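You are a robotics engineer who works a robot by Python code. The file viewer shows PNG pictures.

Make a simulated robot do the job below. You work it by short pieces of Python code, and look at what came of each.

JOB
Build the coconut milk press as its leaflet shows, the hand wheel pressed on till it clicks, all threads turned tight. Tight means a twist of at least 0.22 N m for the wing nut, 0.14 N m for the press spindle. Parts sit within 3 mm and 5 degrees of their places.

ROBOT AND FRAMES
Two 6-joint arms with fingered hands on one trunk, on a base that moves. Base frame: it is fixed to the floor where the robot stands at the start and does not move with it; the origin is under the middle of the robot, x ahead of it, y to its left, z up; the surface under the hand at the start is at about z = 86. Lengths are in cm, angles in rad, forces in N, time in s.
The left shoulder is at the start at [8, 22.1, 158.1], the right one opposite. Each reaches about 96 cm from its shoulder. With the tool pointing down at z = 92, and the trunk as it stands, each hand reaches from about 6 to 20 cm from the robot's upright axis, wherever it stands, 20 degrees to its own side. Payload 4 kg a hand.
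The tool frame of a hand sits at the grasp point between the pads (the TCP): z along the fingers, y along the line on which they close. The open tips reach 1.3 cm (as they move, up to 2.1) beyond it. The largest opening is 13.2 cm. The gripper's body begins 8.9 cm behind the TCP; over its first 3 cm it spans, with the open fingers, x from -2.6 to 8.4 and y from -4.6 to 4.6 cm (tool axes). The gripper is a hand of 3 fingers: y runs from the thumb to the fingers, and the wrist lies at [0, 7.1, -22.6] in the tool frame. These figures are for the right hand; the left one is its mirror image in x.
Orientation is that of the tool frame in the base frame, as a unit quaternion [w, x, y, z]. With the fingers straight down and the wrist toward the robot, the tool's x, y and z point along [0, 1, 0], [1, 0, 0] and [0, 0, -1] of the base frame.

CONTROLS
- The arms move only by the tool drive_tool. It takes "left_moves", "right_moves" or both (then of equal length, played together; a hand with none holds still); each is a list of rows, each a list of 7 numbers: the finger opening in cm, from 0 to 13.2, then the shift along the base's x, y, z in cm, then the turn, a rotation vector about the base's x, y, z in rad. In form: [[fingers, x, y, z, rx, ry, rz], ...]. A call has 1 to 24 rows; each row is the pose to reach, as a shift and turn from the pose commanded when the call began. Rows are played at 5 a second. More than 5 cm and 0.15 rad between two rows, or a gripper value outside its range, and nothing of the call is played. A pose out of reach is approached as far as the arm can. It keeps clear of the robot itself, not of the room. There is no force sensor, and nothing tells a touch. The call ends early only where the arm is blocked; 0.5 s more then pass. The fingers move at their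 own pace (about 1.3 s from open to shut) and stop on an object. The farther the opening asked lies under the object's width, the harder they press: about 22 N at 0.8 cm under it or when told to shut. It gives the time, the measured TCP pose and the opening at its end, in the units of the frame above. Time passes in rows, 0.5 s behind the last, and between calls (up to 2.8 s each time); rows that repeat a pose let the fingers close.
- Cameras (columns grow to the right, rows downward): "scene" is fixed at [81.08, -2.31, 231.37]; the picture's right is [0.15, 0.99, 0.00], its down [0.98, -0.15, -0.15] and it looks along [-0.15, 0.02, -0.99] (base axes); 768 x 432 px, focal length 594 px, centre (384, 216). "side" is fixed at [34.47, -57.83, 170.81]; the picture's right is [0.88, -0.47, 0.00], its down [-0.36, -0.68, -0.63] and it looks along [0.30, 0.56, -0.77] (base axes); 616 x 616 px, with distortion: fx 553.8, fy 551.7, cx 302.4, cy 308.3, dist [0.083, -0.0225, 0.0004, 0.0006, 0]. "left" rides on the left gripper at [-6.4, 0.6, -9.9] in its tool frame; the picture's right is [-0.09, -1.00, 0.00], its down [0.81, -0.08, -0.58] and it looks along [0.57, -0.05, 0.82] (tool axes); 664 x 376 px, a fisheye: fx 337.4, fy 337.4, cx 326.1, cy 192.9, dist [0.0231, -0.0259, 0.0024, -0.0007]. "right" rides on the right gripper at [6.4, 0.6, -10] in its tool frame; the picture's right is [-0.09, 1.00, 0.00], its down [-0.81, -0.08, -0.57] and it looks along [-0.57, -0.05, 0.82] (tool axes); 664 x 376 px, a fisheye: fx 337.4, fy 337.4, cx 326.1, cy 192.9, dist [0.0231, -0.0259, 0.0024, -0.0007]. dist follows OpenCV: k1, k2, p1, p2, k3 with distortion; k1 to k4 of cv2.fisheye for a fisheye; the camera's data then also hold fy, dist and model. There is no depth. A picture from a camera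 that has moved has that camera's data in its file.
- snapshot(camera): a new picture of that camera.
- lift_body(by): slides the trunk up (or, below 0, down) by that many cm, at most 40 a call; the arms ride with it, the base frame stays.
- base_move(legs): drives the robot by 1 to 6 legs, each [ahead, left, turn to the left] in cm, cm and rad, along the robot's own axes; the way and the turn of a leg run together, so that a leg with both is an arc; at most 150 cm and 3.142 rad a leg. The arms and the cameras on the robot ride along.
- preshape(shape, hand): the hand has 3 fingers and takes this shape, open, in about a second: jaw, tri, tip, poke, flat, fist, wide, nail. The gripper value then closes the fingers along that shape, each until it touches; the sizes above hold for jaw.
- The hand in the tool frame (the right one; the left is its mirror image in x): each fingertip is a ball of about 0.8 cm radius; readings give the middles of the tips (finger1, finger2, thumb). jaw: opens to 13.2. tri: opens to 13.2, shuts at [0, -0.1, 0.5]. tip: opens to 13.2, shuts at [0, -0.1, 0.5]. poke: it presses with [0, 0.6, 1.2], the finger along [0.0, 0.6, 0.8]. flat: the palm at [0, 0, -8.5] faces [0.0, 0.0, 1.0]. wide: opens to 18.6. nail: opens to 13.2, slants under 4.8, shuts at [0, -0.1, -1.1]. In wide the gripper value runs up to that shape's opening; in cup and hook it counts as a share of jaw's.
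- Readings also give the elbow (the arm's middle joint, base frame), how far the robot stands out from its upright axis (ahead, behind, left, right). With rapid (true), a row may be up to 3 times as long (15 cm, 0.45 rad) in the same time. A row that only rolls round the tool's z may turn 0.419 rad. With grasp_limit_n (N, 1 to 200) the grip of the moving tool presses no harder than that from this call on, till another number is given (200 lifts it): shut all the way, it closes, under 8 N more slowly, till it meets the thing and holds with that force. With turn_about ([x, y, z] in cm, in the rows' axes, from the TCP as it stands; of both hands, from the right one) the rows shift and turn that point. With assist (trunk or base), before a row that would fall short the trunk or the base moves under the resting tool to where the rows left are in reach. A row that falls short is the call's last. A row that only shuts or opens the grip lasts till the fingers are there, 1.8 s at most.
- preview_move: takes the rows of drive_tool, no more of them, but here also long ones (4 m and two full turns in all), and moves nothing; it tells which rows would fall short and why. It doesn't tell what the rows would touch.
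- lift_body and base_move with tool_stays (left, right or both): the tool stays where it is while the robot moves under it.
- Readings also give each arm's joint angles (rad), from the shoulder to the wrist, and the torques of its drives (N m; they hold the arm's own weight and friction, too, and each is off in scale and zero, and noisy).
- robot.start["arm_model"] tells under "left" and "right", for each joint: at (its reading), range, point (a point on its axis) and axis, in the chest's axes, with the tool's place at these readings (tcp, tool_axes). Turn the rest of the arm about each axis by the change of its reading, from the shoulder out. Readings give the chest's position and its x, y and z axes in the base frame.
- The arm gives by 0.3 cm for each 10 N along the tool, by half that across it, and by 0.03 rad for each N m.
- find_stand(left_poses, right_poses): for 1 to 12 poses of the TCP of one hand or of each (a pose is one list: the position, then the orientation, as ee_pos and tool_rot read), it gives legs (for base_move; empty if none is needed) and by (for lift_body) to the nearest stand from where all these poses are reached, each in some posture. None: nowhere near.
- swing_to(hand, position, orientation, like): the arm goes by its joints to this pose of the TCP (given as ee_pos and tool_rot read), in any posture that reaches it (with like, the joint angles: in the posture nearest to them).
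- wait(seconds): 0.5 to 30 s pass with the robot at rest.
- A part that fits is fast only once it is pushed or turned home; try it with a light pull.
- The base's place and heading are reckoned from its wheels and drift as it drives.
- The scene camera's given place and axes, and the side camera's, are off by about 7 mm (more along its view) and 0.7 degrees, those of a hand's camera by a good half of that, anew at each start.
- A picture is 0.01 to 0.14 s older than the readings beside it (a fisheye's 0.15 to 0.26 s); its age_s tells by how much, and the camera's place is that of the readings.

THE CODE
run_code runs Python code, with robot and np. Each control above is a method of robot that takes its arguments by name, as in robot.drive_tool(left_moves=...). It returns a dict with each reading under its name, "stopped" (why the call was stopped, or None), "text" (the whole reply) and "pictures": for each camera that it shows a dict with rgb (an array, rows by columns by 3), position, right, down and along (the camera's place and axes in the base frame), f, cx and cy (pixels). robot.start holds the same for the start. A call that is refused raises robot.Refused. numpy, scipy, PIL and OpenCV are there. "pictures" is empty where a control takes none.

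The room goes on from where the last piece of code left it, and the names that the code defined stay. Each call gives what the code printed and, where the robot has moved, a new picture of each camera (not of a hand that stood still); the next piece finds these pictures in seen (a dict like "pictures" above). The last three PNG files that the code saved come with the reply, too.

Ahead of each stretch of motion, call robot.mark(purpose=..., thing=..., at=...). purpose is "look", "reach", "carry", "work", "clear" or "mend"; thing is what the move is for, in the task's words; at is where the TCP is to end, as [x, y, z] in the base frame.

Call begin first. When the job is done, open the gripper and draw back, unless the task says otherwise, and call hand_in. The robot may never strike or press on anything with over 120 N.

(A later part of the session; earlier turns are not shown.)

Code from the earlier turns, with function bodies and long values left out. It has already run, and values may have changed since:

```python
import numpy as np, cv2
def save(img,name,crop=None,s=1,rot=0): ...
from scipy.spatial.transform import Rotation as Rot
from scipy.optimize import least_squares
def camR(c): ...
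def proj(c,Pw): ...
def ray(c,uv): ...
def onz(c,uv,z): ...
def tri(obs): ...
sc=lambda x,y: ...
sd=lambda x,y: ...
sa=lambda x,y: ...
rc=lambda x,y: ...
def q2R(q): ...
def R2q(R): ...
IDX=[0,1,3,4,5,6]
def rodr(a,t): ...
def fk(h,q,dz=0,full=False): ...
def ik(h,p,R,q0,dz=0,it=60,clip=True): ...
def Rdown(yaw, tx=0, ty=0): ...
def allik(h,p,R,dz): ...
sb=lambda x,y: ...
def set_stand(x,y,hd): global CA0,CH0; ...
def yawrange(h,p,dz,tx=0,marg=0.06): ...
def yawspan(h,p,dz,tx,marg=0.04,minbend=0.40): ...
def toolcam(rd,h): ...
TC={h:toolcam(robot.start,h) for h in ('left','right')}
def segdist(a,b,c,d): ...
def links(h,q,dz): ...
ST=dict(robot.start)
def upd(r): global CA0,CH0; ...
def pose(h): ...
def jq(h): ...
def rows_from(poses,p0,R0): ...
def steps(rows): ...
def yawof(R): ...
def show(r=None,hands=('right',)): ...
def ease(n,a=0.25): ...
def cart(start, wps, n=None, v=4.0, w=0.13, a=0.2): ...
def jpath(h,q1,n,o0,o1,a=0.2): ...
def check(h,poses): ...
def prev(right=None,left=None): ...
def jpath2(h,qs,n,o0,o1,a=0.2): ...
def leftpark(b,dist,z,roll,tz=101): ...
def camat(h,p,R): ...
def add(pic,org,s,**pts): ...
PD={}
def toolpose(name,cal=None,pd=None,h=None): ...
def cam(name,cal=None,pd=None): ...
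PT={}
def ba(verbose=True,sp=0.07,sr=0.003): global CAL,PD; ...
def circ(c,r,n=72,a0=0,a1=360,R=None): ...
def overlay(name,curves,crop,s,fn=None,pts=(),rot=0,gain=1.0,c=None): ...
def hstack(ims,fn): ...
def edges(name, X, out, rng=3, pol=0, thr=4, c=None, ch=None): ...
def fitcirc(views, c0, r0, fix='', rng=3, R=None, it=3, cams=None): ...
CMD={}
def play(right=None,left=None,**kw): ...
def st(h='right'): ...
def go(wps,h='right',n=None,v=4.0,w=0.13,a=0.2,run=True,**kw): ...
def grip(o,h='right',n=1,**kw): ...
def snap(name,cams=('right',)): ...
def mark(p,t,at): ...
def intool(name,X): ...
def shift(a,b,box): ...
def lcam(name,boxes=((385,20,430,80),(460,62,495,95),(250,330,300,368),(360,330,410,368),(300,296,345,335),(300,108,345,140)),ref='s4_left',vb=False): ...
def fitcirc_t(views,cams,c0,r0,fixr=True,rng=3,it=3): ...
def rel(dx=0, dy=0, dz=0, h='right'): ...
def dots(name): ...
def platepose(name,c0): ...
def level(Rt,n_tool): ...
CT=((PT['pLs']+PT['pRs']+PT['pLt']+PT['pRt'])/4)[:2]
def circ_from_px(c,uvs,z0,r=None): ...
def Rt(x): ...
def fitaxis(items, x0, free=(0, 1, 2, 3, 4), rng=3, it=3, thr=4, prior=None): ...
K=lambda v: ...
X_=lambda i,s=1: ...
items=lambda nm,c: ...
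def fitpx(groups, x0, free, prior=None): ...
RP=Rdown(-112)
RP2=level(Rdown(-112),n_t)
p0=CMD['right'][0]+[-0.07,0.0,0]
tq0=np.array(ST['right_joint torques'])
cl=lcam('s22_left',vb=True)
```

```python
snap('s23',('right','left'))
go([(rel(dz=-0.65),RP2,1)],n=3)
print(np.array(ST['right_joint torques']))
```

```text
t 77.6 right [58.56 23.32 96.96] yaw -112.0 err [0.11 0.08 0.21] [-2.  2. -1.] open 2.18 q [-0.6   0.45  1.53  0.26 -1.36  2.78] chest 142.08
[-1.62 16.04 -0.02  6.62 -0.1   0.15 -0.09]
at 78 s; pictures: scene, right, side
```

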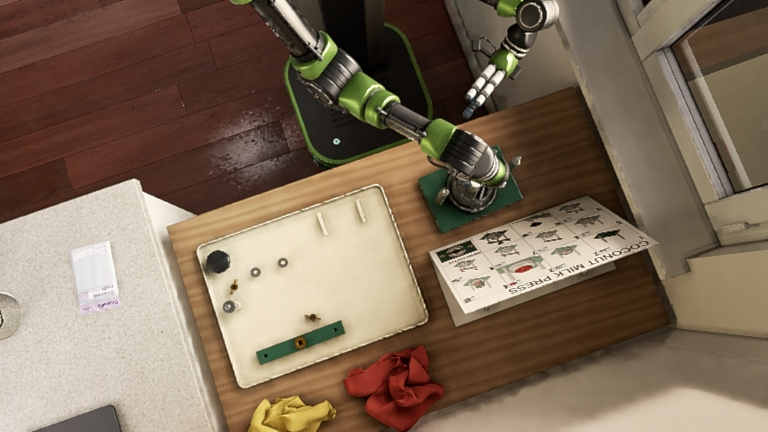

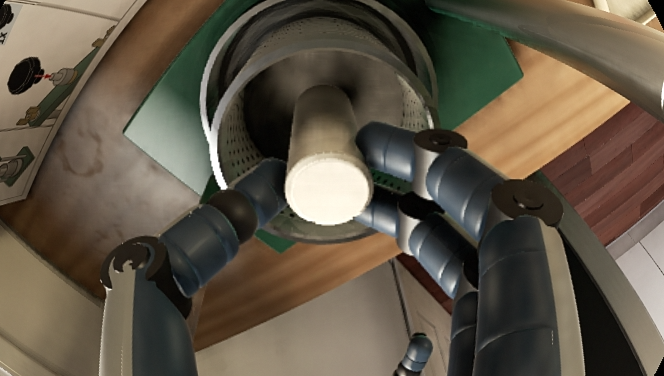

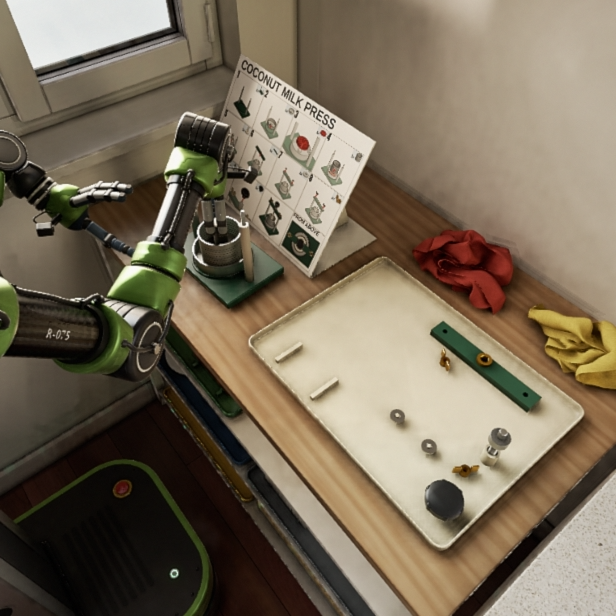

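```python
snap('s24',('right','left'))
print(shift('s23_right','s24_right',(295,150,370,225)),shift('s23_left','s24_left',(460,62,495,95)))
hstack([overlay(n,[circ([58.55,23.15,z],1.35,24) for z in (98,99)],(320,170,400,260),7,rot=-90,gain=1.0,c=lcam(n)) for n in ('s23_left','s24_left')],'a.png')
```

```text
[0.08 0.27 0.99] [-0.01 -0.01  1.  ]
at 78 s; pictures: a.png
```

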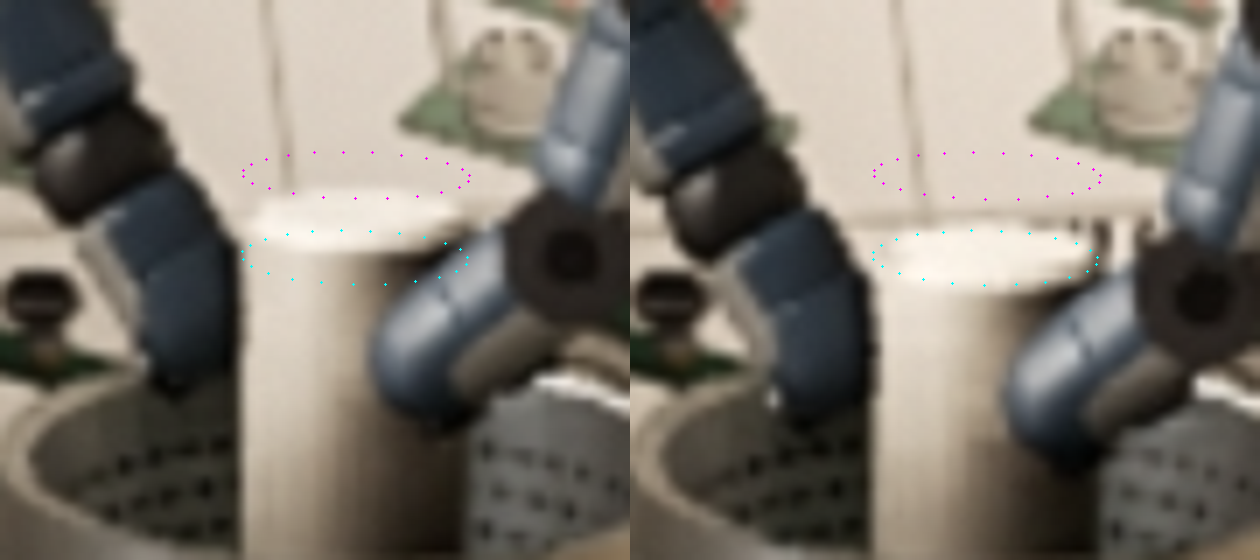

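```python
p0=CMD['right'][0].copy(); BR=(PT['holeL']+PT['holeR'])/2; dv=PT['holeL']-PT['holeR']; hb=np.degrees(np.arctan2(dv[1],dv[0])); print(BR,hb,np.linalg.norm(dv))
RB=Rdown(hb+90-360)
ps=[(p0+[0,0,0.15],RP2,2.6),(p0+[0,0,0.3],RP2,3.6),(p0+[0,0,0.4],RP2,3.8)]
ps2=cart(ps[-1],[([*p0[:2],101],RP,4,0.7),([*p0[:2],107],RP,4),([61.5,17,110.5],Rdown(-118),4.5),([73,0,106],Rdown(-138),5),([86.5,-20,97],Rdown(-164),5.4),([*BR[:2],91],RB,5.4,0.6)])
print(len(ps2),check('right',ps+ps2),check('right',ps+ps2+[(np.array([*BR[:2],87.7]),RB,3)]))
mark('clear','press piston',[*p0[:2],107])
play(ps)
mark('reach','cross bar',[*BR[:2],87.7])
play(ps2); st()
```

```text
[ 89.352 -23.333  87.999] 101.49448746310773 17.628505181158552
25 ('err 0.01 margin 0.14', array([ 0.266,  0.774,  0.783,  0.227, -0.893,  2.785])) ('err 0.01 margin 0.14', array([ 0.266,  0.809,  0.62 ,  0.254, -0.769,  2.744]))
t 84.9 right [ 89.43 -23.34  90.74] yaw -168.7 err [ 0.08 -0.01 -0.26] [ 1.  4. -4.] open 5.4 q [ 0.26  0.77  0.79  0.22 -0.89  2.79] chest 142.08
at 85 s; pictures: scene, right, side
```

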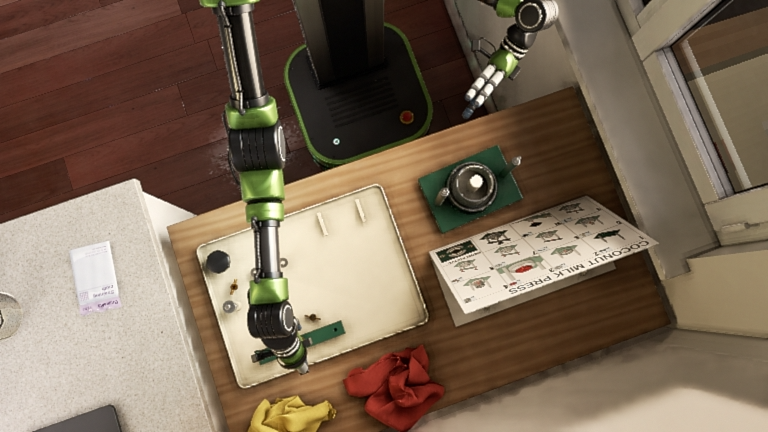

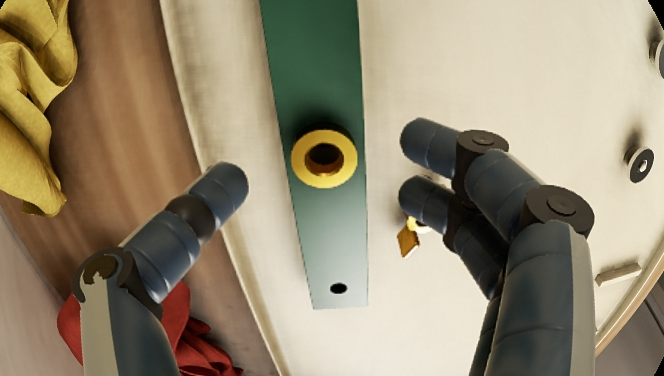

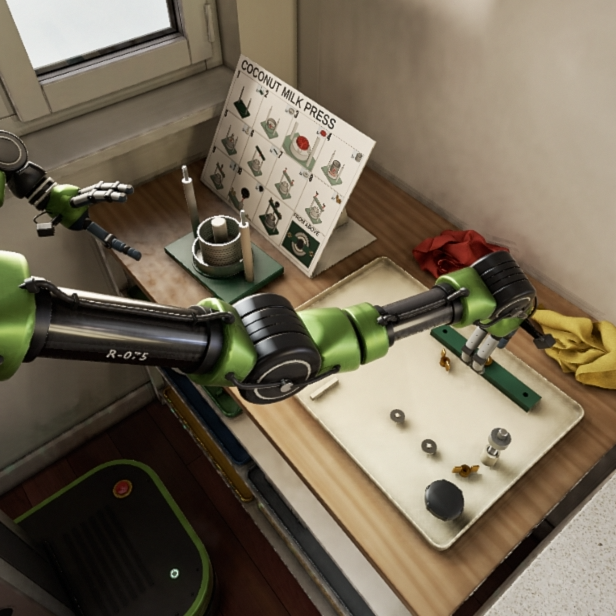

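```python
snap('s25',('right','left','side','scene'))
overlay('s25_right',[],(250,100,450,330),5.5,'a.png',pts=[PT['holeL'],PT['brass']])
cl=lcam('s25_left',vb=True)
overlay('s25_left',[circ([58.55,23.15,98],1.35,24)],(250,90,530,340),4,'b.png',rot=-90,gain=1.2,c=cl)
```

```text
lcam 5
at 85 s; pictures: a.png, b.png
```

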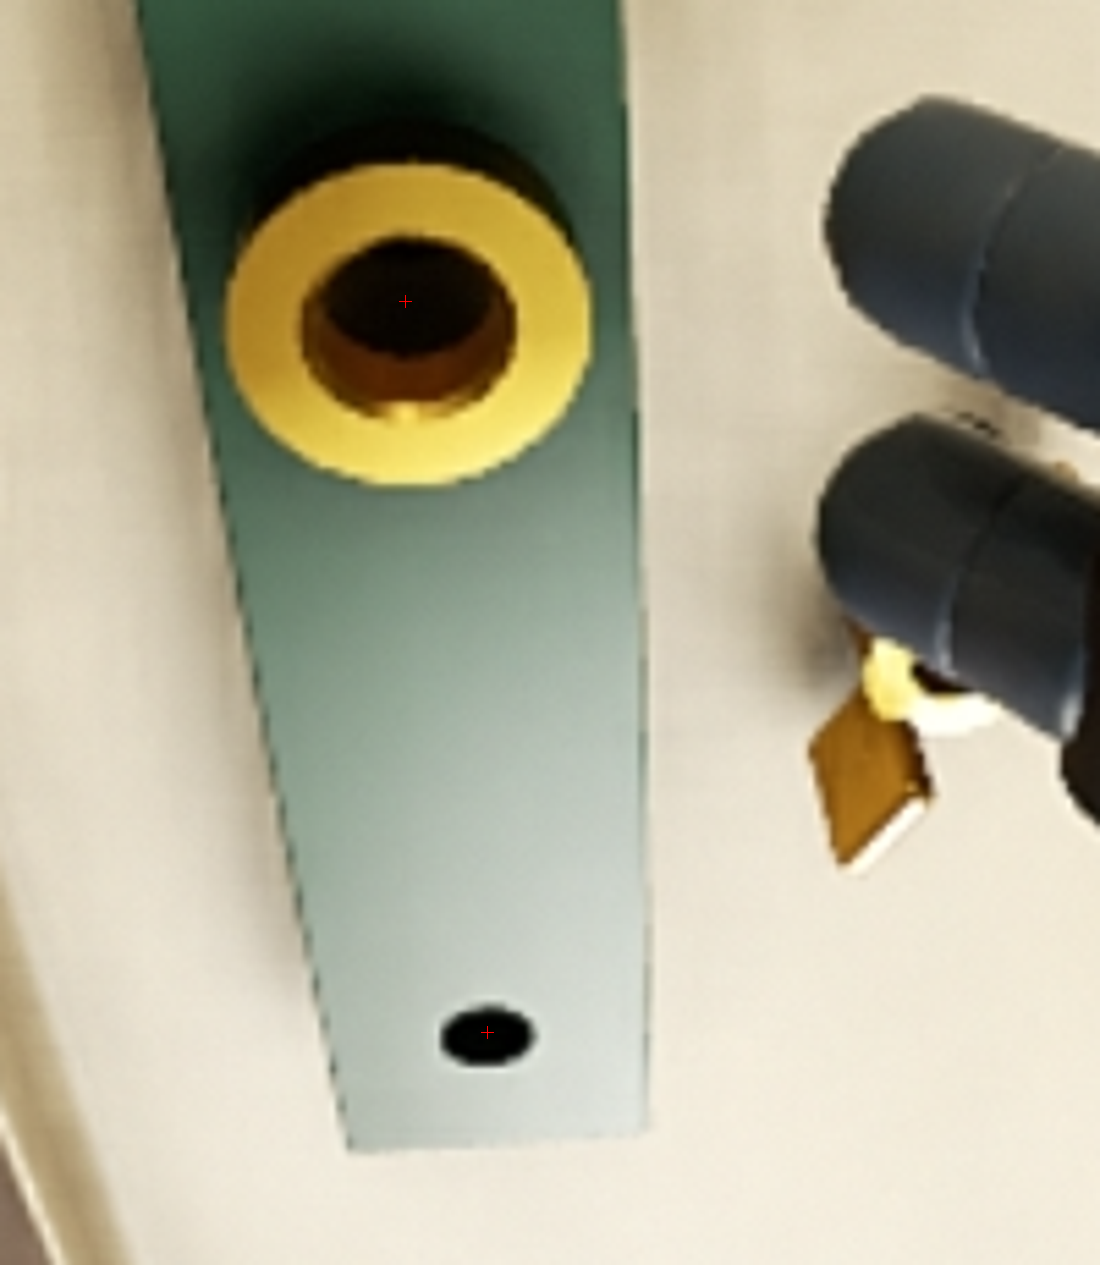

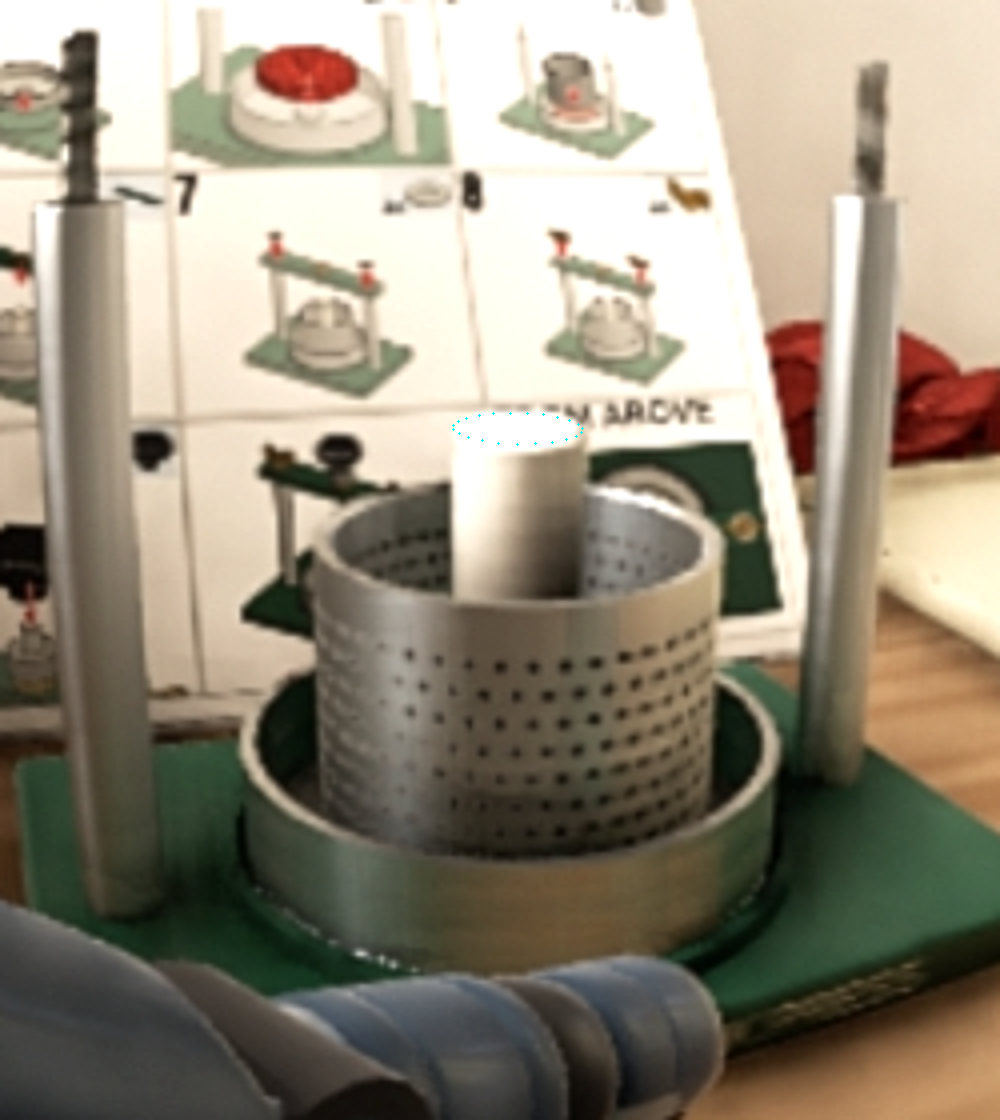

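```python
add('s25_right',(250,100),5.5,brass=(409,326),holeL=(488,1036),cLf=(348,1152),cLn=(646,1130))
add('s25_right',(0,0),1,wash2=(643.5,166))
add('s14_right',(0,0),2.2,cLf=(121,236),cLn=(193,290))
add('s18_right',(0,0),2.2,cLn=(919,82))
add('s4_side',(240,250),4,cLf=(812,284),cLn=(765,320))
s=ba(sp=0.14,sr=0.003); print({k:PT[k].round(2).tolist() for k in ('brass','holeL','holeR','cLf','cLn','wash1','wash2','wing1','wing2','spin')},PD['s25_right'])
print('width',np.linalg.norm(PT['cLf']-PT['cLn']),[intool('s25_right',PT[k]) for k in ('brass','holeL','holeR')])
c=cam('s25_right'); print(fitaxis([('s25_right',c,K(0),X_(5),0,360,0),('s25_right',c,K(0),X_(6),0,360,0)],[*PT['brass'],0,0,1.3,0.75],free=(0,1,5,6)))
print(fitaxis([('s25_right',c,K(0),X_(5),0,360,0)],[*PT['holeL'],0,0,0.47],free=(0,1,5)))
```

```text
rms 0.39 {('s0_scene', 'w1f'): [1.3, 0.6], ('s14_right', 'w1n'): [-0.0, 1.8], ('s4_right', 'faTR'): [0.2, 1.4], ('s4_scene', 'Ltip1'): [-0.6, 1.4]}
scene [ 0.369 -0.273  0.965] [-12.813   4.39    2.63 ]
side [-0.569  0.127  0.397] [5.974 4.615 3.467]
left [ 0.378 -0.29  -0.075] [-2.104 -0.31   1.989]
right [-0.25  -0.029  0.223] [10.855  5.661 -3.65 ]
pre [-0.015  0.036 -0.001] []
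{'brass': [89.32, -23.28, 88.83], 'holeL': [87.57, -14.7, 88.05], 'holeR': [91.11, -31.93, 87.98], 'cLf': [88.81, -12.42, 87.97], 'cLn': [85.56, -13.14, 87.96], 'wash1': [71.06, -31.93, 87.8], 'wash2': [69.76, -25.07, 87.79], 'wing1': [73.69, -37.69, 87.47], 'wing2': [83.86, -19.69, 87.61], 'spin': [78.48, -37.61, 95.48]} [-0.014 -0.065 -0.045  0.    -0.001  0.001]
width 3.3312319459155684 [array([-0.141,  0.067,  1.861]), array([-8.893,  0.088,  2.661]), array([8.695, 0.012, 2.704])]
(array([ 89.314, -23.225,  88.834,   0.   ,   0.   ,   1.3  ,   0.762]), 0.14, [90, 87])
(array([ 87.57 , -14.702,  88.049,   0.   ,   0.   ,   0.475]), 0.09, [90])
at 85 s; pictures: none, as the robot has not moved
```

```python
mark('reach','cross bar',rel(-0.1,0.05,-2.75))
go([(rel(-0.1,0.05,-2.75),RB,4.6)],v=1.2)
print(ST['right_joint torques'])
grip(1.5,n=2,grasp_limit_n=200)
mark('carry','cross bar',[*CT,104.3])
go([(rel(dz=5),RB,1.5)],v=1.8)
print(ST['right_joint torques'],ST['right_fingertips'])
```

```text
t 86.7 right [ 89.45 -23.14  88.2 ] yaw -168.7 err [ 0.17  0.11 -0.05] [-1.  6. -4.] open 4.61 q [ 0.26  0.8   0.66  0.24 -0.8   2.76] chest 142.08
[-1.32, 22.84, -0.12, 8.22, -0.07, 0.32, -0.01]
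t 88.4 right [ 89.45 -23.2   88.08] yaw -168.6 err [ 0.17  0.05 -0.17] [ 1.  7. -2.] open 3.16 q [ 0.26  0.8   0.66  0.24 -0.79  2.76] chest 142.07
tips [[1.16, 2.28, 0.5], [-1.15, 2.29, 0.54], [-0.07, -2.2, 0.29]]
t 90.1 right [ 89.43 -23.34  93.3 ] yaw -168.7 err [ 0.15 -0.09  0.05] [ 2.  6. -4.] open 3.16 q [ 0.26  0.76  0.89  0.21 -0.98  2.81] chest 141.98
[-1.3, 29.04, -0.01, 11.88, 0.19, 0.9, -0.07] [[1.16, 2.28, 0.5], [-1.15, 2.29, 0.54], [-0.07, -2.2, 0.29]]
at 90 s; pictures: scene, right, side
```

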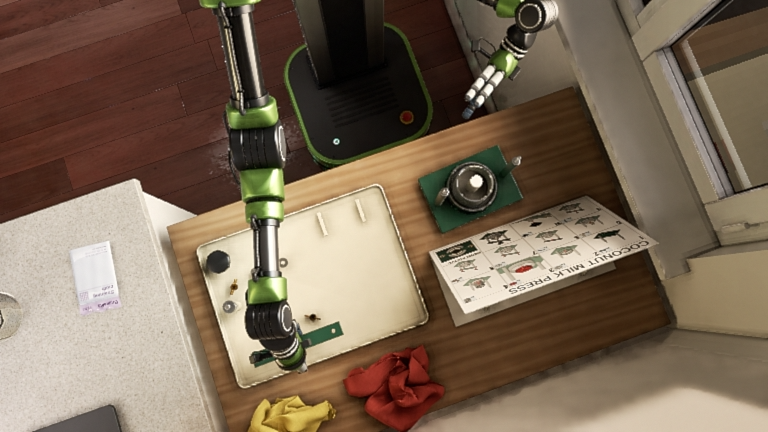

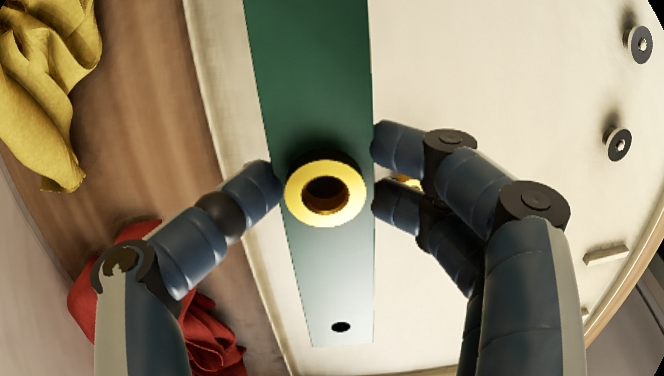

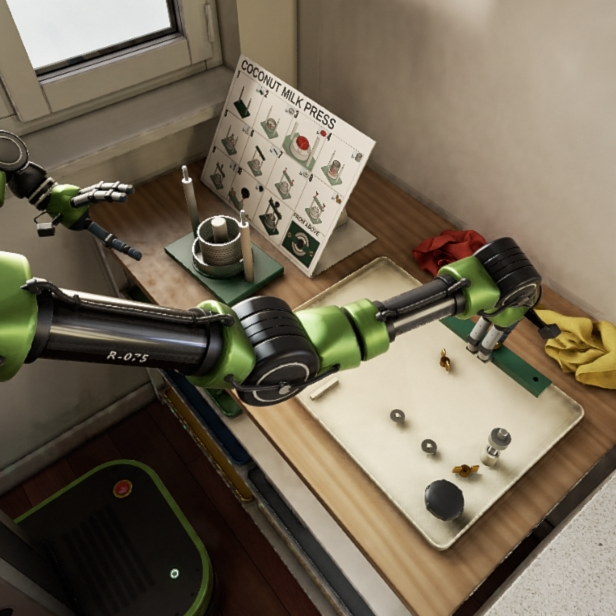

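```python
snap('s26',('right','side','scene'))
def line(a,b,n): return np.array(a,float)+(np.array(b,float)-np.array(a,float))*np.linspace(0,1,n)[:,None]
def fitmodel(views,curves,p0,R0,d0=(),free=range(6),rng=3,it=3,thr=4,prior=None):
    # curves(d) -> list of (points, outward points) in the part's frame; views: (picture, camera, indices of curves)
    x=np.r_[p0,0,0,0,d0].astype(float); x00=x.copy(); free=list(free); W=lambda x,X:x[:3]+X@(Rot.from_rotvec(x[3:6]).as_matrix()@R0).T
    for k in range(it):
        E=[]; cs=curves(x[6:])
        for nm,c,idx in views:
            for i in idx:
                e=edges(nm,W(x,cs[i][0]),W(x,cs[i][1]),rng if k==0 else min(rng,2),0,thr,c=c)
                if e: E.append((c,i,[q[0] for q in e],np.array([q[1] for q in e]),np.array([q[2] for q in e])))
        def f(y):
            z=x.copy(); z[free]=y; cs=curves(z[6:])
            o=[((proj(c,W(z,cs[i][0][ii]))-uv)*nn).sum(1) for c,i,ii,uv,nn in E]
            if prior: o.append(np.array([(z[i]-x00[i])/sg*0.4 for i,sg in prior.items()]))
            return np.concatenate(o)
        s=least_squares(f,x[free],loss='cauchy',f_scale=0.5); x[free]=s.x
    return x[:3],Rot.from_rotvec(x[3:6]).as_matrix()@R0,x[6:],round(float(np.median(np.abs(s.fun))),2),[len(e[2]) for e in E]
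def barcurves(d):
    w,Lh,hf,uh=d
    C=lambda c,r,n=40:(circ(c,r,n),circ(c,r*1.1,n)); Ln=lambda a,b,o,n=20:(line(a,b,n),line(a,b,n)+o)
    return [C([0,0,hf],1.3),C([0,0,hf],0.762),C([uh,0,0],0.475,24),Ln([-5.5,w,0],[-2.4,w,0],[0,.1,0]),Ln([-5.5,-w,0],[-1.4,-w,0],[0,-.1,0]),Ln([2.6,w,0],[10.5,w,0],[0,.1,0]),Ln([2,-w,0],[10.5,-w,0],[0,-.1,0]),Ln([Lh,-1.4,0],[Lh,1.4,0],[.1,0,0],12)]
Rb0=Rot.from_euler('z',hb,degrees=True).as_matrix()
f=fitmodel([('s25_right',cam('s25_right'),range(8))],barcurves,[89.33,-23.28,88.0],Rb0,[1.66,10.85,0.83,8.8],free=(0,1,5,6,7,8)); print(f[0],f[2:]); BD=f[2]; Rb1=f[1]
def barfit(nm,p0=None,R0=None,rng=5):
    p,R=toolpose(nm)
    f=fitmodel([(nm,cam(nm),range(8))],barcurves,p+R@p0,R@R0,BD,rng=rng,it=4); o=intool(nm,f[0]); Ro=R.T@f[1]
    print('bar in tool',o,Rot.from_matrix(Ro@R0.T).as_rotvec()*1000,f[3:],'holes',o+Ro[:,0]*8.8,o-Ro[:,0]*8.8); return o,Ro,f
Rb_t=np.array([[-1,0,0],[0,1,0],[0,0,-1.]])
ob,Rob,f=barfit('s26_right',np.array([0,0,-0.1]),Rb_t)
overlay('s26_right',[f[0]+X@f[1].T for X,_ in barcurves(BD)],(220,0,440,376),3,'a.png')
```

```text
[ 89.321 -23.247  88.   ] (array([ 1.696, 10.729,  0.874,  8.8  ]), 0.16, [40, 37, 24, 20, 20, 20, 20, 12])
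bar in tool [0.013 0.097 0.008] [20.696 -3.865 -3.398] (0.18, [40, 40, 24, 20, 20, 17, 20, 3]) holes [-8.787  0.127 -0.026] [8.813 0.066 0.041]
at 90 s; pictures: a.png
```

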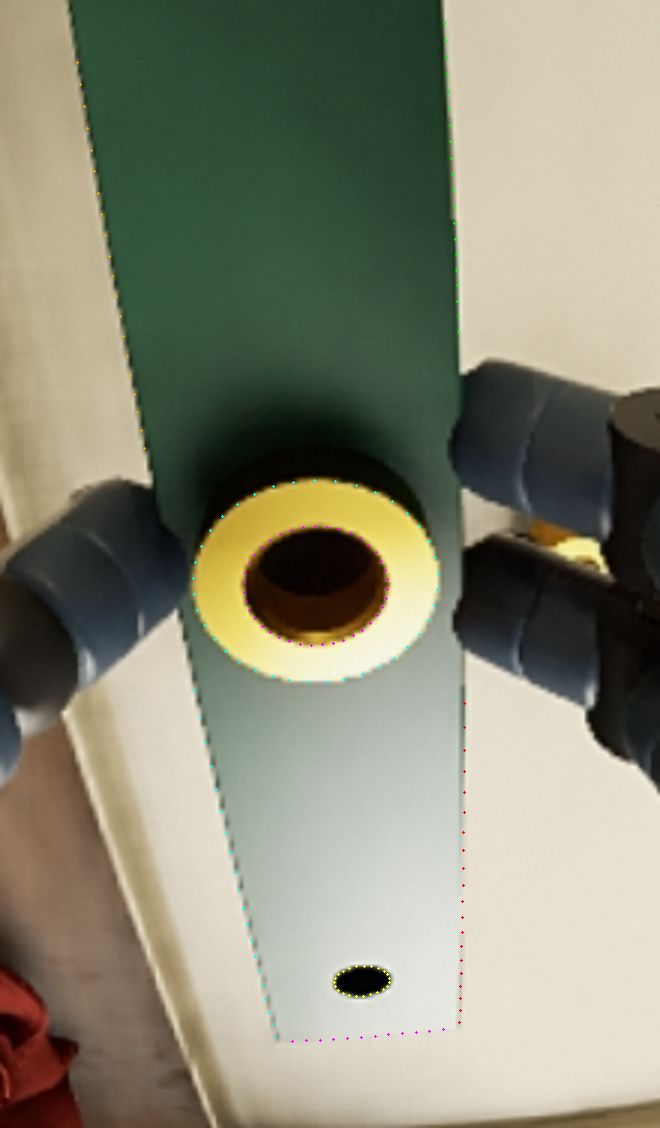

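```python
r=upd(robot.wait(seconds=2)); snap('s27',('right',))
ob,Rob,f=barfit('s27_right',ob,Rob,rng=2); print(ST['right_joint torques'],ST['right_opening'])
hp=np.degrees(np.arctan2(*(PT['pLt']-PT['pRt'])[[1,0]])); print('posts',hp,PT['pLt'],PT['pRt'],PT['pLs'],PT['pRs'],np.linalg.norm(PT['pLt']-PT['pRt']))
def sim(ps,h='right'):
    q=jq(h); p0,R0=pose(h); pf,Rf=fk(h,q); out=[]
    for p,R,o in ps:
        q,e=ik(h,p-(p0-pf),R,q); out.append(np.r_[q[IDX],e])
    return np.array(out)
W=[([84,-22,100],Rdown(-160,0),1.5),([76,-19,104],Rdown(-115,-5),1.5),([75,-15,106],Rdown(-60,-24),1.5),([76,-11,107],Rdown(0,-33),1.5),([74,-4,109],Rdown(60,-28),1.5),([67,6,111],Rdown(120,-13),1.5),([60.5,18,111.5],Rdown(172,0),1.5),([*CT,110.5],Rdown(hp+90),1.5),([*CT,108.3],Rdown(hp+90),1.5,0.3)]
ps=go(W,run=False,w=0.145,a=0.08,n=48); Q=sim(ps); print(steps(rows_from(ps,*CMD['right'][:2])))
for i in range(0,48,3):
    p,R,o=ps[i]; print(i,p.round(1),round(yawof(R)),Q[i].round(2),(p+10.8*R[:,0]).round(0),(p-10.8*R[:,0]).round(0))
```

```text
bar in tool [0.012 0.097 0.009] [-0.112 -0.401  0.023] (0.18, [40, 40, 24, 20, 20, 16, 20, 2]) holes [-8.788  0.127 -0.029] [8.812 0.067 0.046]
[-0.93, 29.34, -0.43, 11.59, 0.2, 0.82, 0.07] 3.16
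posts 104.64305414940029 [ 56.313  31.667 105.931] [ 60.761  14.642 105.989] [ 56.298  31.677 102.756] [ 60.792  14.781 102.734] 17.596737148801335
(np.float64(3.11), np.float64(0.156))
0 [ 88.9 -23.2  93.8] -168 [ 0.26  0.73  0.94  0.21 -1.01  2.81  0.  ] [ 91. -34.  94.] [ 87. -13.  94.]
3 [ 83.9 -22.  100.1] -159 [ 0.27  0.61  1.35  0.28 -1.32  2.73  0.  ] [ 88. -32. 100.] [ 80. -12. 100.]
6 [ 78.  -20.2 103. ] -133 [ 0.27  0.55  1.55  0.49 -1.65  2.39  0.  ] [ 86. -28. 103.] [ 70. -13. 103.]
9 [ 75.7 -18.4 104.4] -107 [ 0.22  0.57  1.57  0.57 -1.91  2.08  0.  ] [ 86. -21. 105.] [ 65. -15. 104.]
12 [ 75.2 -16.5 105.4] -82 [ 0.13  0.6   1.57  0.48 -2.01  1.73  4.25] [ 86. -15. 106.] [ 64. -18. 105.]
15 [ 75.  -14.7 106.1] -55 [ 0.05  0.6   1.62  0.33 -2.01  1.32 11.13] [ 84.  -9. 106.] [ 66. -21. 106.]
18 [ 75.5 -13.  106.5] -29 [ 0.03  0.56  1.72  0.21 -2.01  0.81 15.23] [ 81.  -4. 107.] [ 70. -23. 106.]
21 [ 76.  -11.2 107. ] -2 [ 0.01  0.52  1.8   0.05 -2.01  0.25 16.53] [ 76.  -0. 107.] [ 76. -22. 107.]
24 [ 75.6  -8.5 107.7] 25 [-0.    0.55  1.79 -0.08 -2.01 -0.3  18.46] [ 71.   1. 108.] [ 80. -18. 108.]
27 [ 74.4  -5.2 108.7] 52 [-0.04  0.61  1.73 -0.21 -2.01 -0.82 17.63] [ 66.   2. 109.] [ 83. -12. 109.]
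30 [ 72.5  -1.4 109.7] 78 [-0.13  0.65  1.66 -0.39 -2.01 -1.31 14.49] [ 62.   1. 109.] [ 83.  -4. 110.]
33 [ 69.1   3.  110.6] 104 [-0.26  0.67  1.65 -0.55 -2.01 -1.73 10.89] [ 59.   0. 110.] [ 80.   6. 111.]
36 [ 65.8   8.  111.1] 130 [-0.41  0.65  1.68 -0.63 -2.01 -2.06  5.59] [ 57.   1. 111.] [ 74.  15. 111.]
39 [ 62.3  14.1 111.4] 156 [-0.58  0.61  1.73 -0.63 -1.97 -2.31  0.  ] [ 58.   4. 111.] [ 67.  24. 112.]
42 [ 59.3  20.9 111.2] -178 [-0.71  0.61  1.71 -0.52 -1.79 -2.54  0.  ] [ 60.  10. 111.] [ 59.  32. 111.]
45 [ 58.5  23.2 109.1] -165 [-0.73  0.58  1.69 -0.41 -1.68 -2.65  0.01] [ 61.  13. 109.] [ 56.  34. 109.]
at 92 s; pictures: scene, side
```

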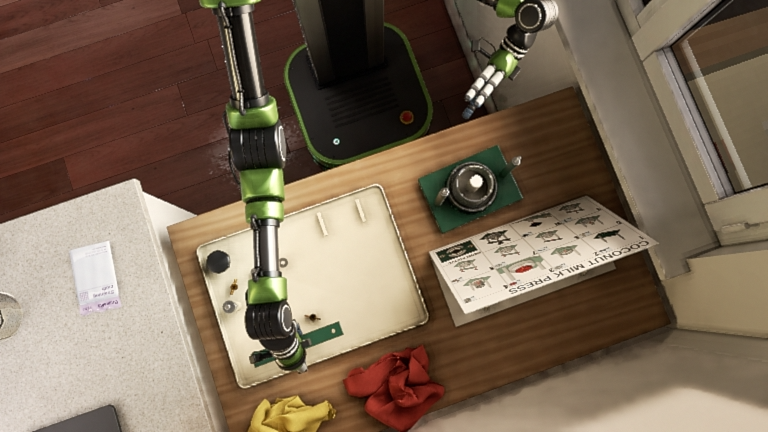

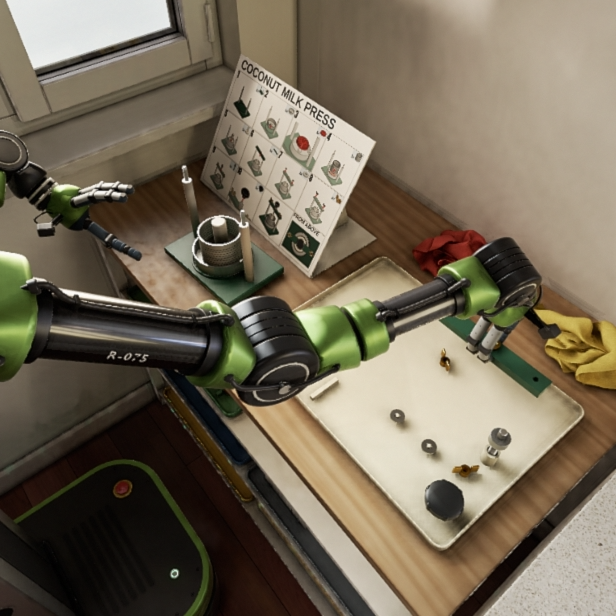

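```python
def minlean(p,yaw,dz,q0,lim=-1.95):
    for ln in range(0,70,1):
        q,e=ik('right',np.array(p,float),Rdown(yaw,-ln),q0,dz,30)
        if e<0.05 and q[5]>lim and q[3]>0.45: return ln,q
    return None,q0
for path in ([[84,-22,104],[78,-21,103],[76,-18,103],[80,-14,103],[81,-10,104],[78,-4,106],[70,6,109],[61,18,111]],):
    q=jq('right')
    for p,yaw in zip(path,(-165,-130,-90,-40,5,55,110,170)):
        ln,q=minlean(p,yaw,16,q); print(p,yaw,ln,q[IDX].round(2))
print(ik('left',*CMD['left'][:2],jq('left'),16))
```

```text
[84, -22, 104] -165 0 [ 0.25  0.57  1.06  0.25 -0.97  2.75]
[78, -21, 103] -130 0 [ 0.3   0.46  1.21  0.59 -1.29  2.1 ]
[76, -18, 103] -90 0 [ 0.27  0.53  1.09  0.7  -1.66  1.54]
[80, -14, 103] -40 7 [ 0.13  0.87  0.5   0.39 -1.8   0.76]
[81, -10, 104] 5 12 [ 0.03  0.9   0.49  0.04 -1.87  0.08]
[78, -4, 106] 55 3 [-0.14  0.94  0.45 -0.39 -1.91 -0.66]
[70, 6, 109] 110 0 [-0.41  0.59  1.17 -0.71 -1.88 -1.5 ]
[61, 18, 111] 170 0 [-0.66  0.43  1.49 -0.58 -1.52 -2.2 ]
(array([ 0.601, -0.371,  0.   ,  1.777,  0.778, -1.477, -1.685]), np.float64(0.00126511152531971))
at 92 s; pictures: none, as the robot has not moved
```

```python
mark('carry','cross bar',[*CT,104.3])
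r=upd(robot.lift_body(by=16,tool_stays='left')); print(r['stopped']); CMD['right'][0]=CMD['right'][0]+[0,0,16]; st(); st('left')
W=[([83.5,-21,107.5],Rdown(-140,0),1.5),([78.5,-17.5,105.5],Rdown(-90,-4),1.5),([78.5,-13.5,104.5],Rdown(-40,-16),1.5),([79.5,-9.5,105],Rdown(5,-20),1.5),([76,-3,107],Rdown(55,-14),1.5),([69,7,110],Rdown(110,-3),1.5),([61,18,111.5],Rdown(170,0),1.5),([*CT,110.5],Rdown(hp+90),1.5),([*CT,108.4],Rdown(hp+90),1.5,0.4)]
ps=go(W,run=False,w=0.145,a=0.055,n=48); Q=sim(ps); print(steps(rows_from(ps,*CMD['right'][:2])),Q[:,4].min(),Q[:,2].min(),Q[:,6].max(),Q[-1])
print(prev(ps[:24]))
```

```text
None
t 93.4 right [ 89.36 -23.3   97.25] yaw -168.7 err [  0.08  -0.05 -12.  ] [ 2.  6. -4.] open 3.16 q [ 0.26  0.76  0.89  0.21 -0.98  2.82] chest 146.19
t 93.4 left [ 42.51  23.82 103.01] yaw -34.4 err [ 0.09  0.02 -0.06] [0. 3. 3.] open 13.18 q [ 0.6  -0.42  2.15  0.78 -1.71 -1.45] chest 146.19
(np.float64(2.54), np.float64(0.145)) -2.00713 1.1698583735733643 14.700571507538662 [-0.726  0.52   1.637 -0.406 -1.574 -2.605  0.002]
right hand would fall short: row 13, 14, 15, 16, 17, 18, 19, 20, 21, 22, 23, 24 (row 13: joint 5 at its end (1 is at the shoulder); short by 0.3 cm and 0.07 rad; no clear posture reaches the last pose from here; it does with the tool turned by [0.157, -0.489, 0.0] rad about the base axes; with assist the robot looks for a place from which the rows are in reach)
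right fingertips at the last pose, as now bent (base frame): [[81.0, -6.1, 105.8], [81.8, -8.4, 105.8], [77.3, -8.6, 104.6]]
at 93 s; pictures: scene, right, side
```

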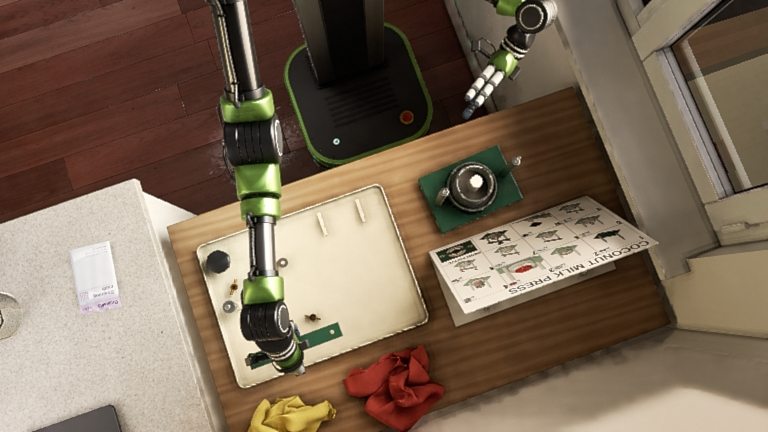

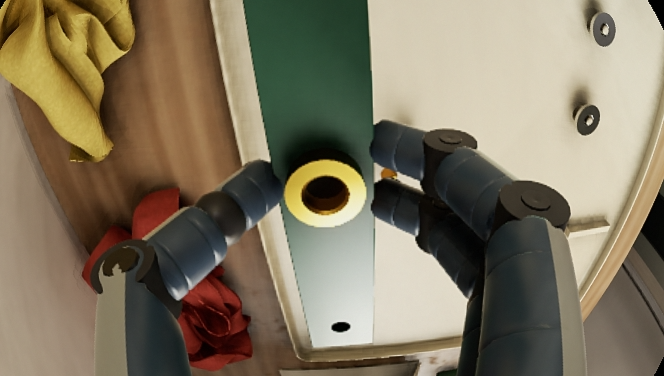

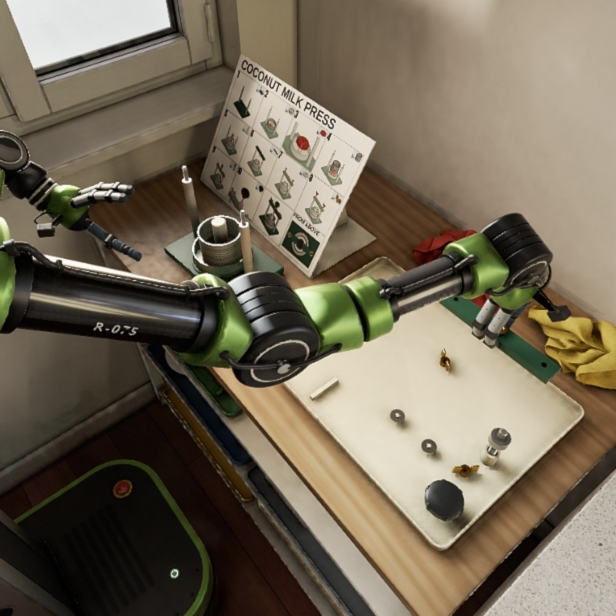

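```python
print(r['text'][:300]); CMD['right'][0]=CMD['right'][0]+[0,0,-16+4.1]
def leftpark(b,dist,z,roll,tz=101):
    tgt=np.array([58.5,23.2,tz]); cp=np.array([tgt[0]+dist*np.cos(np.radians(b)),tgt[1]+dist*np.sin(np.radians(b)),z]); al=(tgt-cp)/np.linalg.norm(tgt-cp)
    r0=np.cross(al,[0,0,1]); r0/=np.linalg.norm(r0); d0=np.cross(al,r0)
    Rc=np.array([r0,d0,al]).T@Rot.from_euler('z',roll,degrees=True).as_matrix()
    R=Rc@TC['left'][1].T; return cp-R@TC['left'][0],R
print(cam('s4_left')['position'])
for a in [(172,27,105,88),(172,25,105,100),(170,26,105,100),(165,27,105,100),(172,27,105,110),(178,26,105,110),(180,26,105,120)]:
    p,R=leftpark(*a,tz=103); print(a,p.round(1),[ (ik('left',p,R,jq('left'),dz)[0][IDX].round(2).tolist(),round(ik('left',p,R,jq('left'),dz)[1],2)) for dz in (12,4,-2)])
```

```text
t: 93.4
left_ee_pos: [42.51, 23.82, 103.01]
left_tool_rot: [0.623, 0.684, 0.288, 0.248]
left_opening: 13.18
left_shape: jaw
left_fingertips: [[-1.21, 7.43, 0.54], [1.25, 7.4, 0.48], [-0.05, -7.47, 0.42]]
left_joint angles: [0.604, -0.417, 0.0, 2.152, 0.784, -1.71, -1.454]
left_joint torques: [-1.03,
[ 31.379  26.709 104.739]
(172, 27, 105, 88) [ 43.2  24.9 104. ] [([0.63, -0.37, 1.75, 0.84, -1.43, -1.72], np.float64(0.0)), ([0.63, -0.4, 2.02, 0.83, -1.59, -1.56], np.float64(0.0)), ([0.63, -0.4, 2.19, 0.84, -1.7, -1.43], np.float64(0.0))]
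(172, 25, 105, 100) [ 45.2  24.7 103.8] [([0.51, -0.38, 1.84, 0.72, -1.29, -1.7], np.float64(0.0)), ([0.51, -0.4, 2.09, 0.69, -1.46, -1.55], np.float64(0.0)), ([0.51, -0.39, 2.25, 0.69, -1.6, -1.44], np.float64(0.0))]
(170, 26, 105, 100) [ 44.3  25.3 103.8] [([0.56, -0.37, 1.83, 0.73, -1.34, -1.77], np.float64(0.0)), ([0.56, -0.39, 2.08, 0.71, -1.52, -1.62], np.float64(0.0)), ([0.56, -0.37, 2.24, 0.71, -1.65, -1.5], np.float64(0.0))]
(165, 27, 105, 100) [ 43.5  26.8 103.9] [([0.63, -0.31, 1.78, 0.74, -1.46, -1.87], np.float64(0.0)), ([0.63, -0.32, 2.03, 0.73, -1.63, -1.72], np.float64(0.01)), ([0.63, -0.31, 2.19, 0.75, -1.76, -1.6], np.float64(0.0))]
(172, 27, 105, 110) [ 43.2  25.  103.8] [([0.52, -0.45, 1.93, 0.64, -1.21, -1.79], np.float64(0.0)), ([0.52, -0.47, 2.18, 0.6, -1.39, -1.65], np.float64(0.0)), ([0.52, -0.45, 2.34, 0.59, -1.55, -1.55], np.float64(0.0))]
(178, 26, 105, 110) [ 44.1  23.4 103.8] [([0.39, -0.51, 1.97, 0.57, -1.06, -1.59], np.float64(0.0)), ([0.39, -0.54, 2.22, 0.52, -1.25, -1.46], np.float64(0.0)), ([0.39, -0.52, 2.38, 0.5, -1.41, -1.37], np.float64(0.0))]
(180, 26, 105, 120) [ 44.1  22.9 103.7] [([0.24, -0.57, 2.04, 0.35, -0.91, -1.43], np.float64(0.0)), ([0.24, -0.59, 2.28, 0.31, -1.12, -1.34], np.float64(0.0)), ([0.24, -0.57, 2.45, 0.29, -1.3, -1.29], np.float64(0.0))]
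at 93 s; pictures: none, as the robot has not moved
```

```python
r=upd(robot.lift_body(by=12)); print(r['stopped'])
for h in CMD: CMD[h][0]=CMD[h][0]+[0,0,12]
st(); st('left')
ps=go(W,run=False,w=0.145,a=0.055,n=48); Q=sim(ps); print(steps(rows_from(ps,*CMD['right'][:2])),Q[:,4].min(),Q[:,2].min(),Q[:,6].max(),Q[-1])
for a in [(168,28.5,106,100),(175,28,106,110),(180,28,106,120)]:
    pl,Rl=leftpark(*a,tz=103.5); pls=go([(pl,Rl,13.2)],h='left',run=False,n=24)
    print(a,pl.round(1),check('left',pls),prev(ps[:24],pls).split('\n')[0][:200])
```

```text
None
t 95.5 right [ 89.51 -23.2  109.31] yaw -168.7 err [ 0.23  0.05 -0.04] [ 2.  6. -4.] open 2.99 q [ 0.26  0.76  0.88  0.21 -0.97  2.81] chest 158.26
t 95.5 left [ 42.61  23.71 114.91] yaw -34.4 err [ 0.19 -0.09 -0.16] [0. 3. 3.] open 13.18 q [ 0.6  -0.42  2.15  0.78 -1.71 -1.45] chest 158.26
(np.float64(2.54), np.float64(0.145)) -2.00713 0.92724952971428 1.6921672634747142 [-0.725  0.406  1.448 -0.423 -1.295 -2.483  0.002]
(168, 28.5, 106, 100) [ 41.9  26.3 104.7] ('err 0.01 margin 0.29', array([ 0.673, -0.385,  1.874,  0.722, -1.467, -1.854])) right hand would fall short: row 24 (row 24: joint 6 at its end (1 is at the shoulder); short by 0.6 cm and 3.142 rad; another posture of the arm reaches the last pose; with assist the robot looks for
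(175, 28, 106, 110) [ 42.1  24.3 104.6] ('err 0.01 margin 0.29', array([ 0.525, -0.528,  2.013,  0.61 , -1.192, -1.734])) left hand would fall short: row 9, 10, 11, 12, 13, 14, 15, 16, 17, 18, 19, 20, 21, 22, 23, 24 (row 9: the arm would meet the robot's body; short by 0.6 cm and 0.017 rad; no clear posture reaches the l
(180, 28, 106, 120) [ 42.1  22.9 104.6] ('err 0.01 margin 0.29', array([ 0.306, -0.629,  2.104,  0.381, -0.945, -1.495])) left hand would fall short: row 7, 8, 9, 10, 11, 12, 13, 14, 15, 16, 17, 18, 19, 20, 21, 22, 23, 24 (row 7: the arm would meet the robot's body; short by 0.8 cm and 0.052 rad; no clear posture reaches
at 96 s; pictures: scene, right, left, side
```

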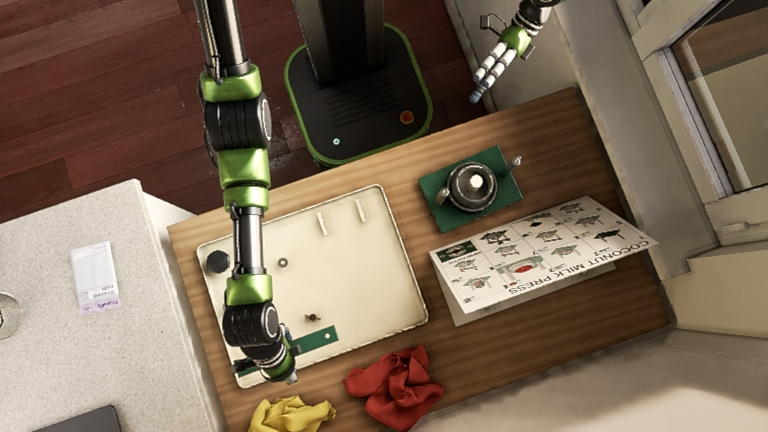

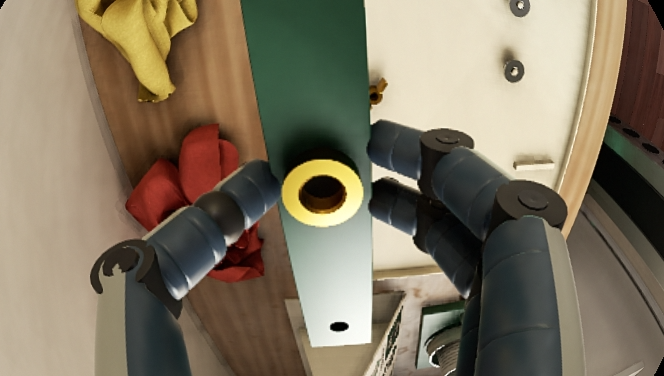

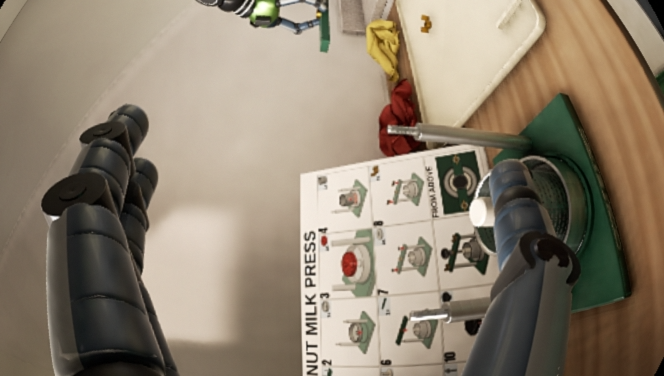

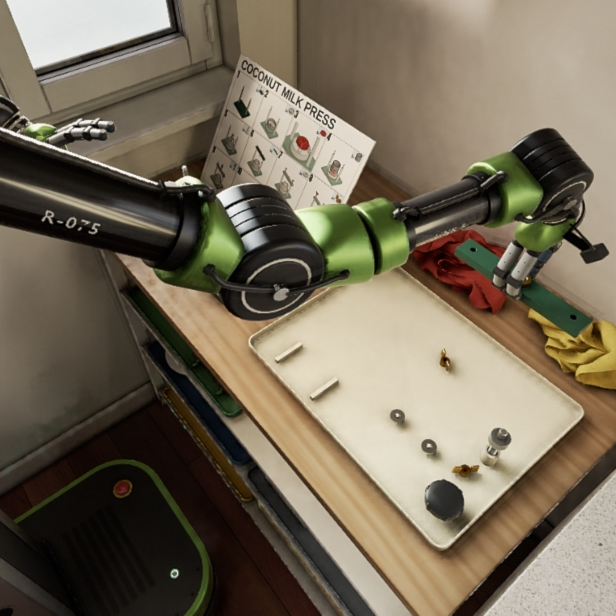

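```python
snap('s28',('right','left')); print(ST['right_fingertips'],ST['right_opening'])
ob,Rob,f=barfit('s28_right',ob,Rob,rng=5)
def rows_from(poses,p0,R0):
    out=[]; last=np.zeros(3)
    for p,R,o in poses:
        v=Rot.from_matrix(R@R0.T).as_rotvec(); a=np.linalg.norm(v)
        if a>1e-6:
            v2=v*(a-2*np.pi)/a
            if np.linalg.norm(v2-last)<np.linalg.norm(v-last): v=v2
        last=v; out.append([float(o),*map(float,p-p0),*map(float,v)])
    return out
W=[([84.5,-21,107.5],Rdown(-140,0),1.5),([80,-18,105],Rdown(-90,-4),1.5),([81,-14,104],Rdown(-40,-15),1.5),([82,-10,104],Rdown(5,-20),1.5),([79,-4,106],Rdown(55,-14),1.5),([70.5,6,109.5],Rdown(110,-3),1.5),([61,18,111.5],Rdown(170,0),1.5),([*CT,110.5],Rdown(hp+90),1.5),([*CT,108.4],Rdown(hp+90),1.5,0.4)]
ps=go(W,run=False,w=0.145,a=0.055,n=48); Q=sim(ps); print(steps(rows_from(ps,*CMD['right'][:2])),Q[:,4].min(),Q[:,2].min(),Q[:,6].max(),Q[-1])
pl,Rl=leftpark(167,28.5,106,100,tz=103.5); pls=go([(pl,Rl,13.2)],h='left',run=False,n=24)
print(pl,check('left',pls),prev(ps[:24],pls))
```

```text
[[1.19, 2.17, 0.48], [-1.12, 2.24, 0.58], [0.0, -2.26, 0.29]] 2.99
bar in tool [0.021 0.016 0.046] [-13.077  -1.102  -2.03 ] (0.21, [40, 38, 24, 20, 20, 20, 20, 12]) holes [-8.779  0.063 -0.001] [ 8.821 -0.032  0.094]
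(np.float64(2.53), np.float64(0.145)) -1.9391584671470532 0.7755950603735383 0.0024013424212121523 [-0.725  0.406  1.448 -0.423 -1.295 -2.483  0.002]
[ 41.95   26.629 104.72 ] ('err 0.01 margin 0.29', array([ 0.678, -0.368,  1.863,  0.722, -1.486, -1.868])) every row is in reach
left fingertips at the last pose, as now bent (base frame): [[41.1, 23.8, 111.7], [42.9, 25.3, 112.1], [42.4, 28.3, 97.5]]
right fingertips at the last pose, as now bent (base frame): [[83.3, -6.8, 104.6], [84.1, -9.1, 104.6], [79.6, -9.3, 103.3]]
at 96 s; pictures: scene, side
```

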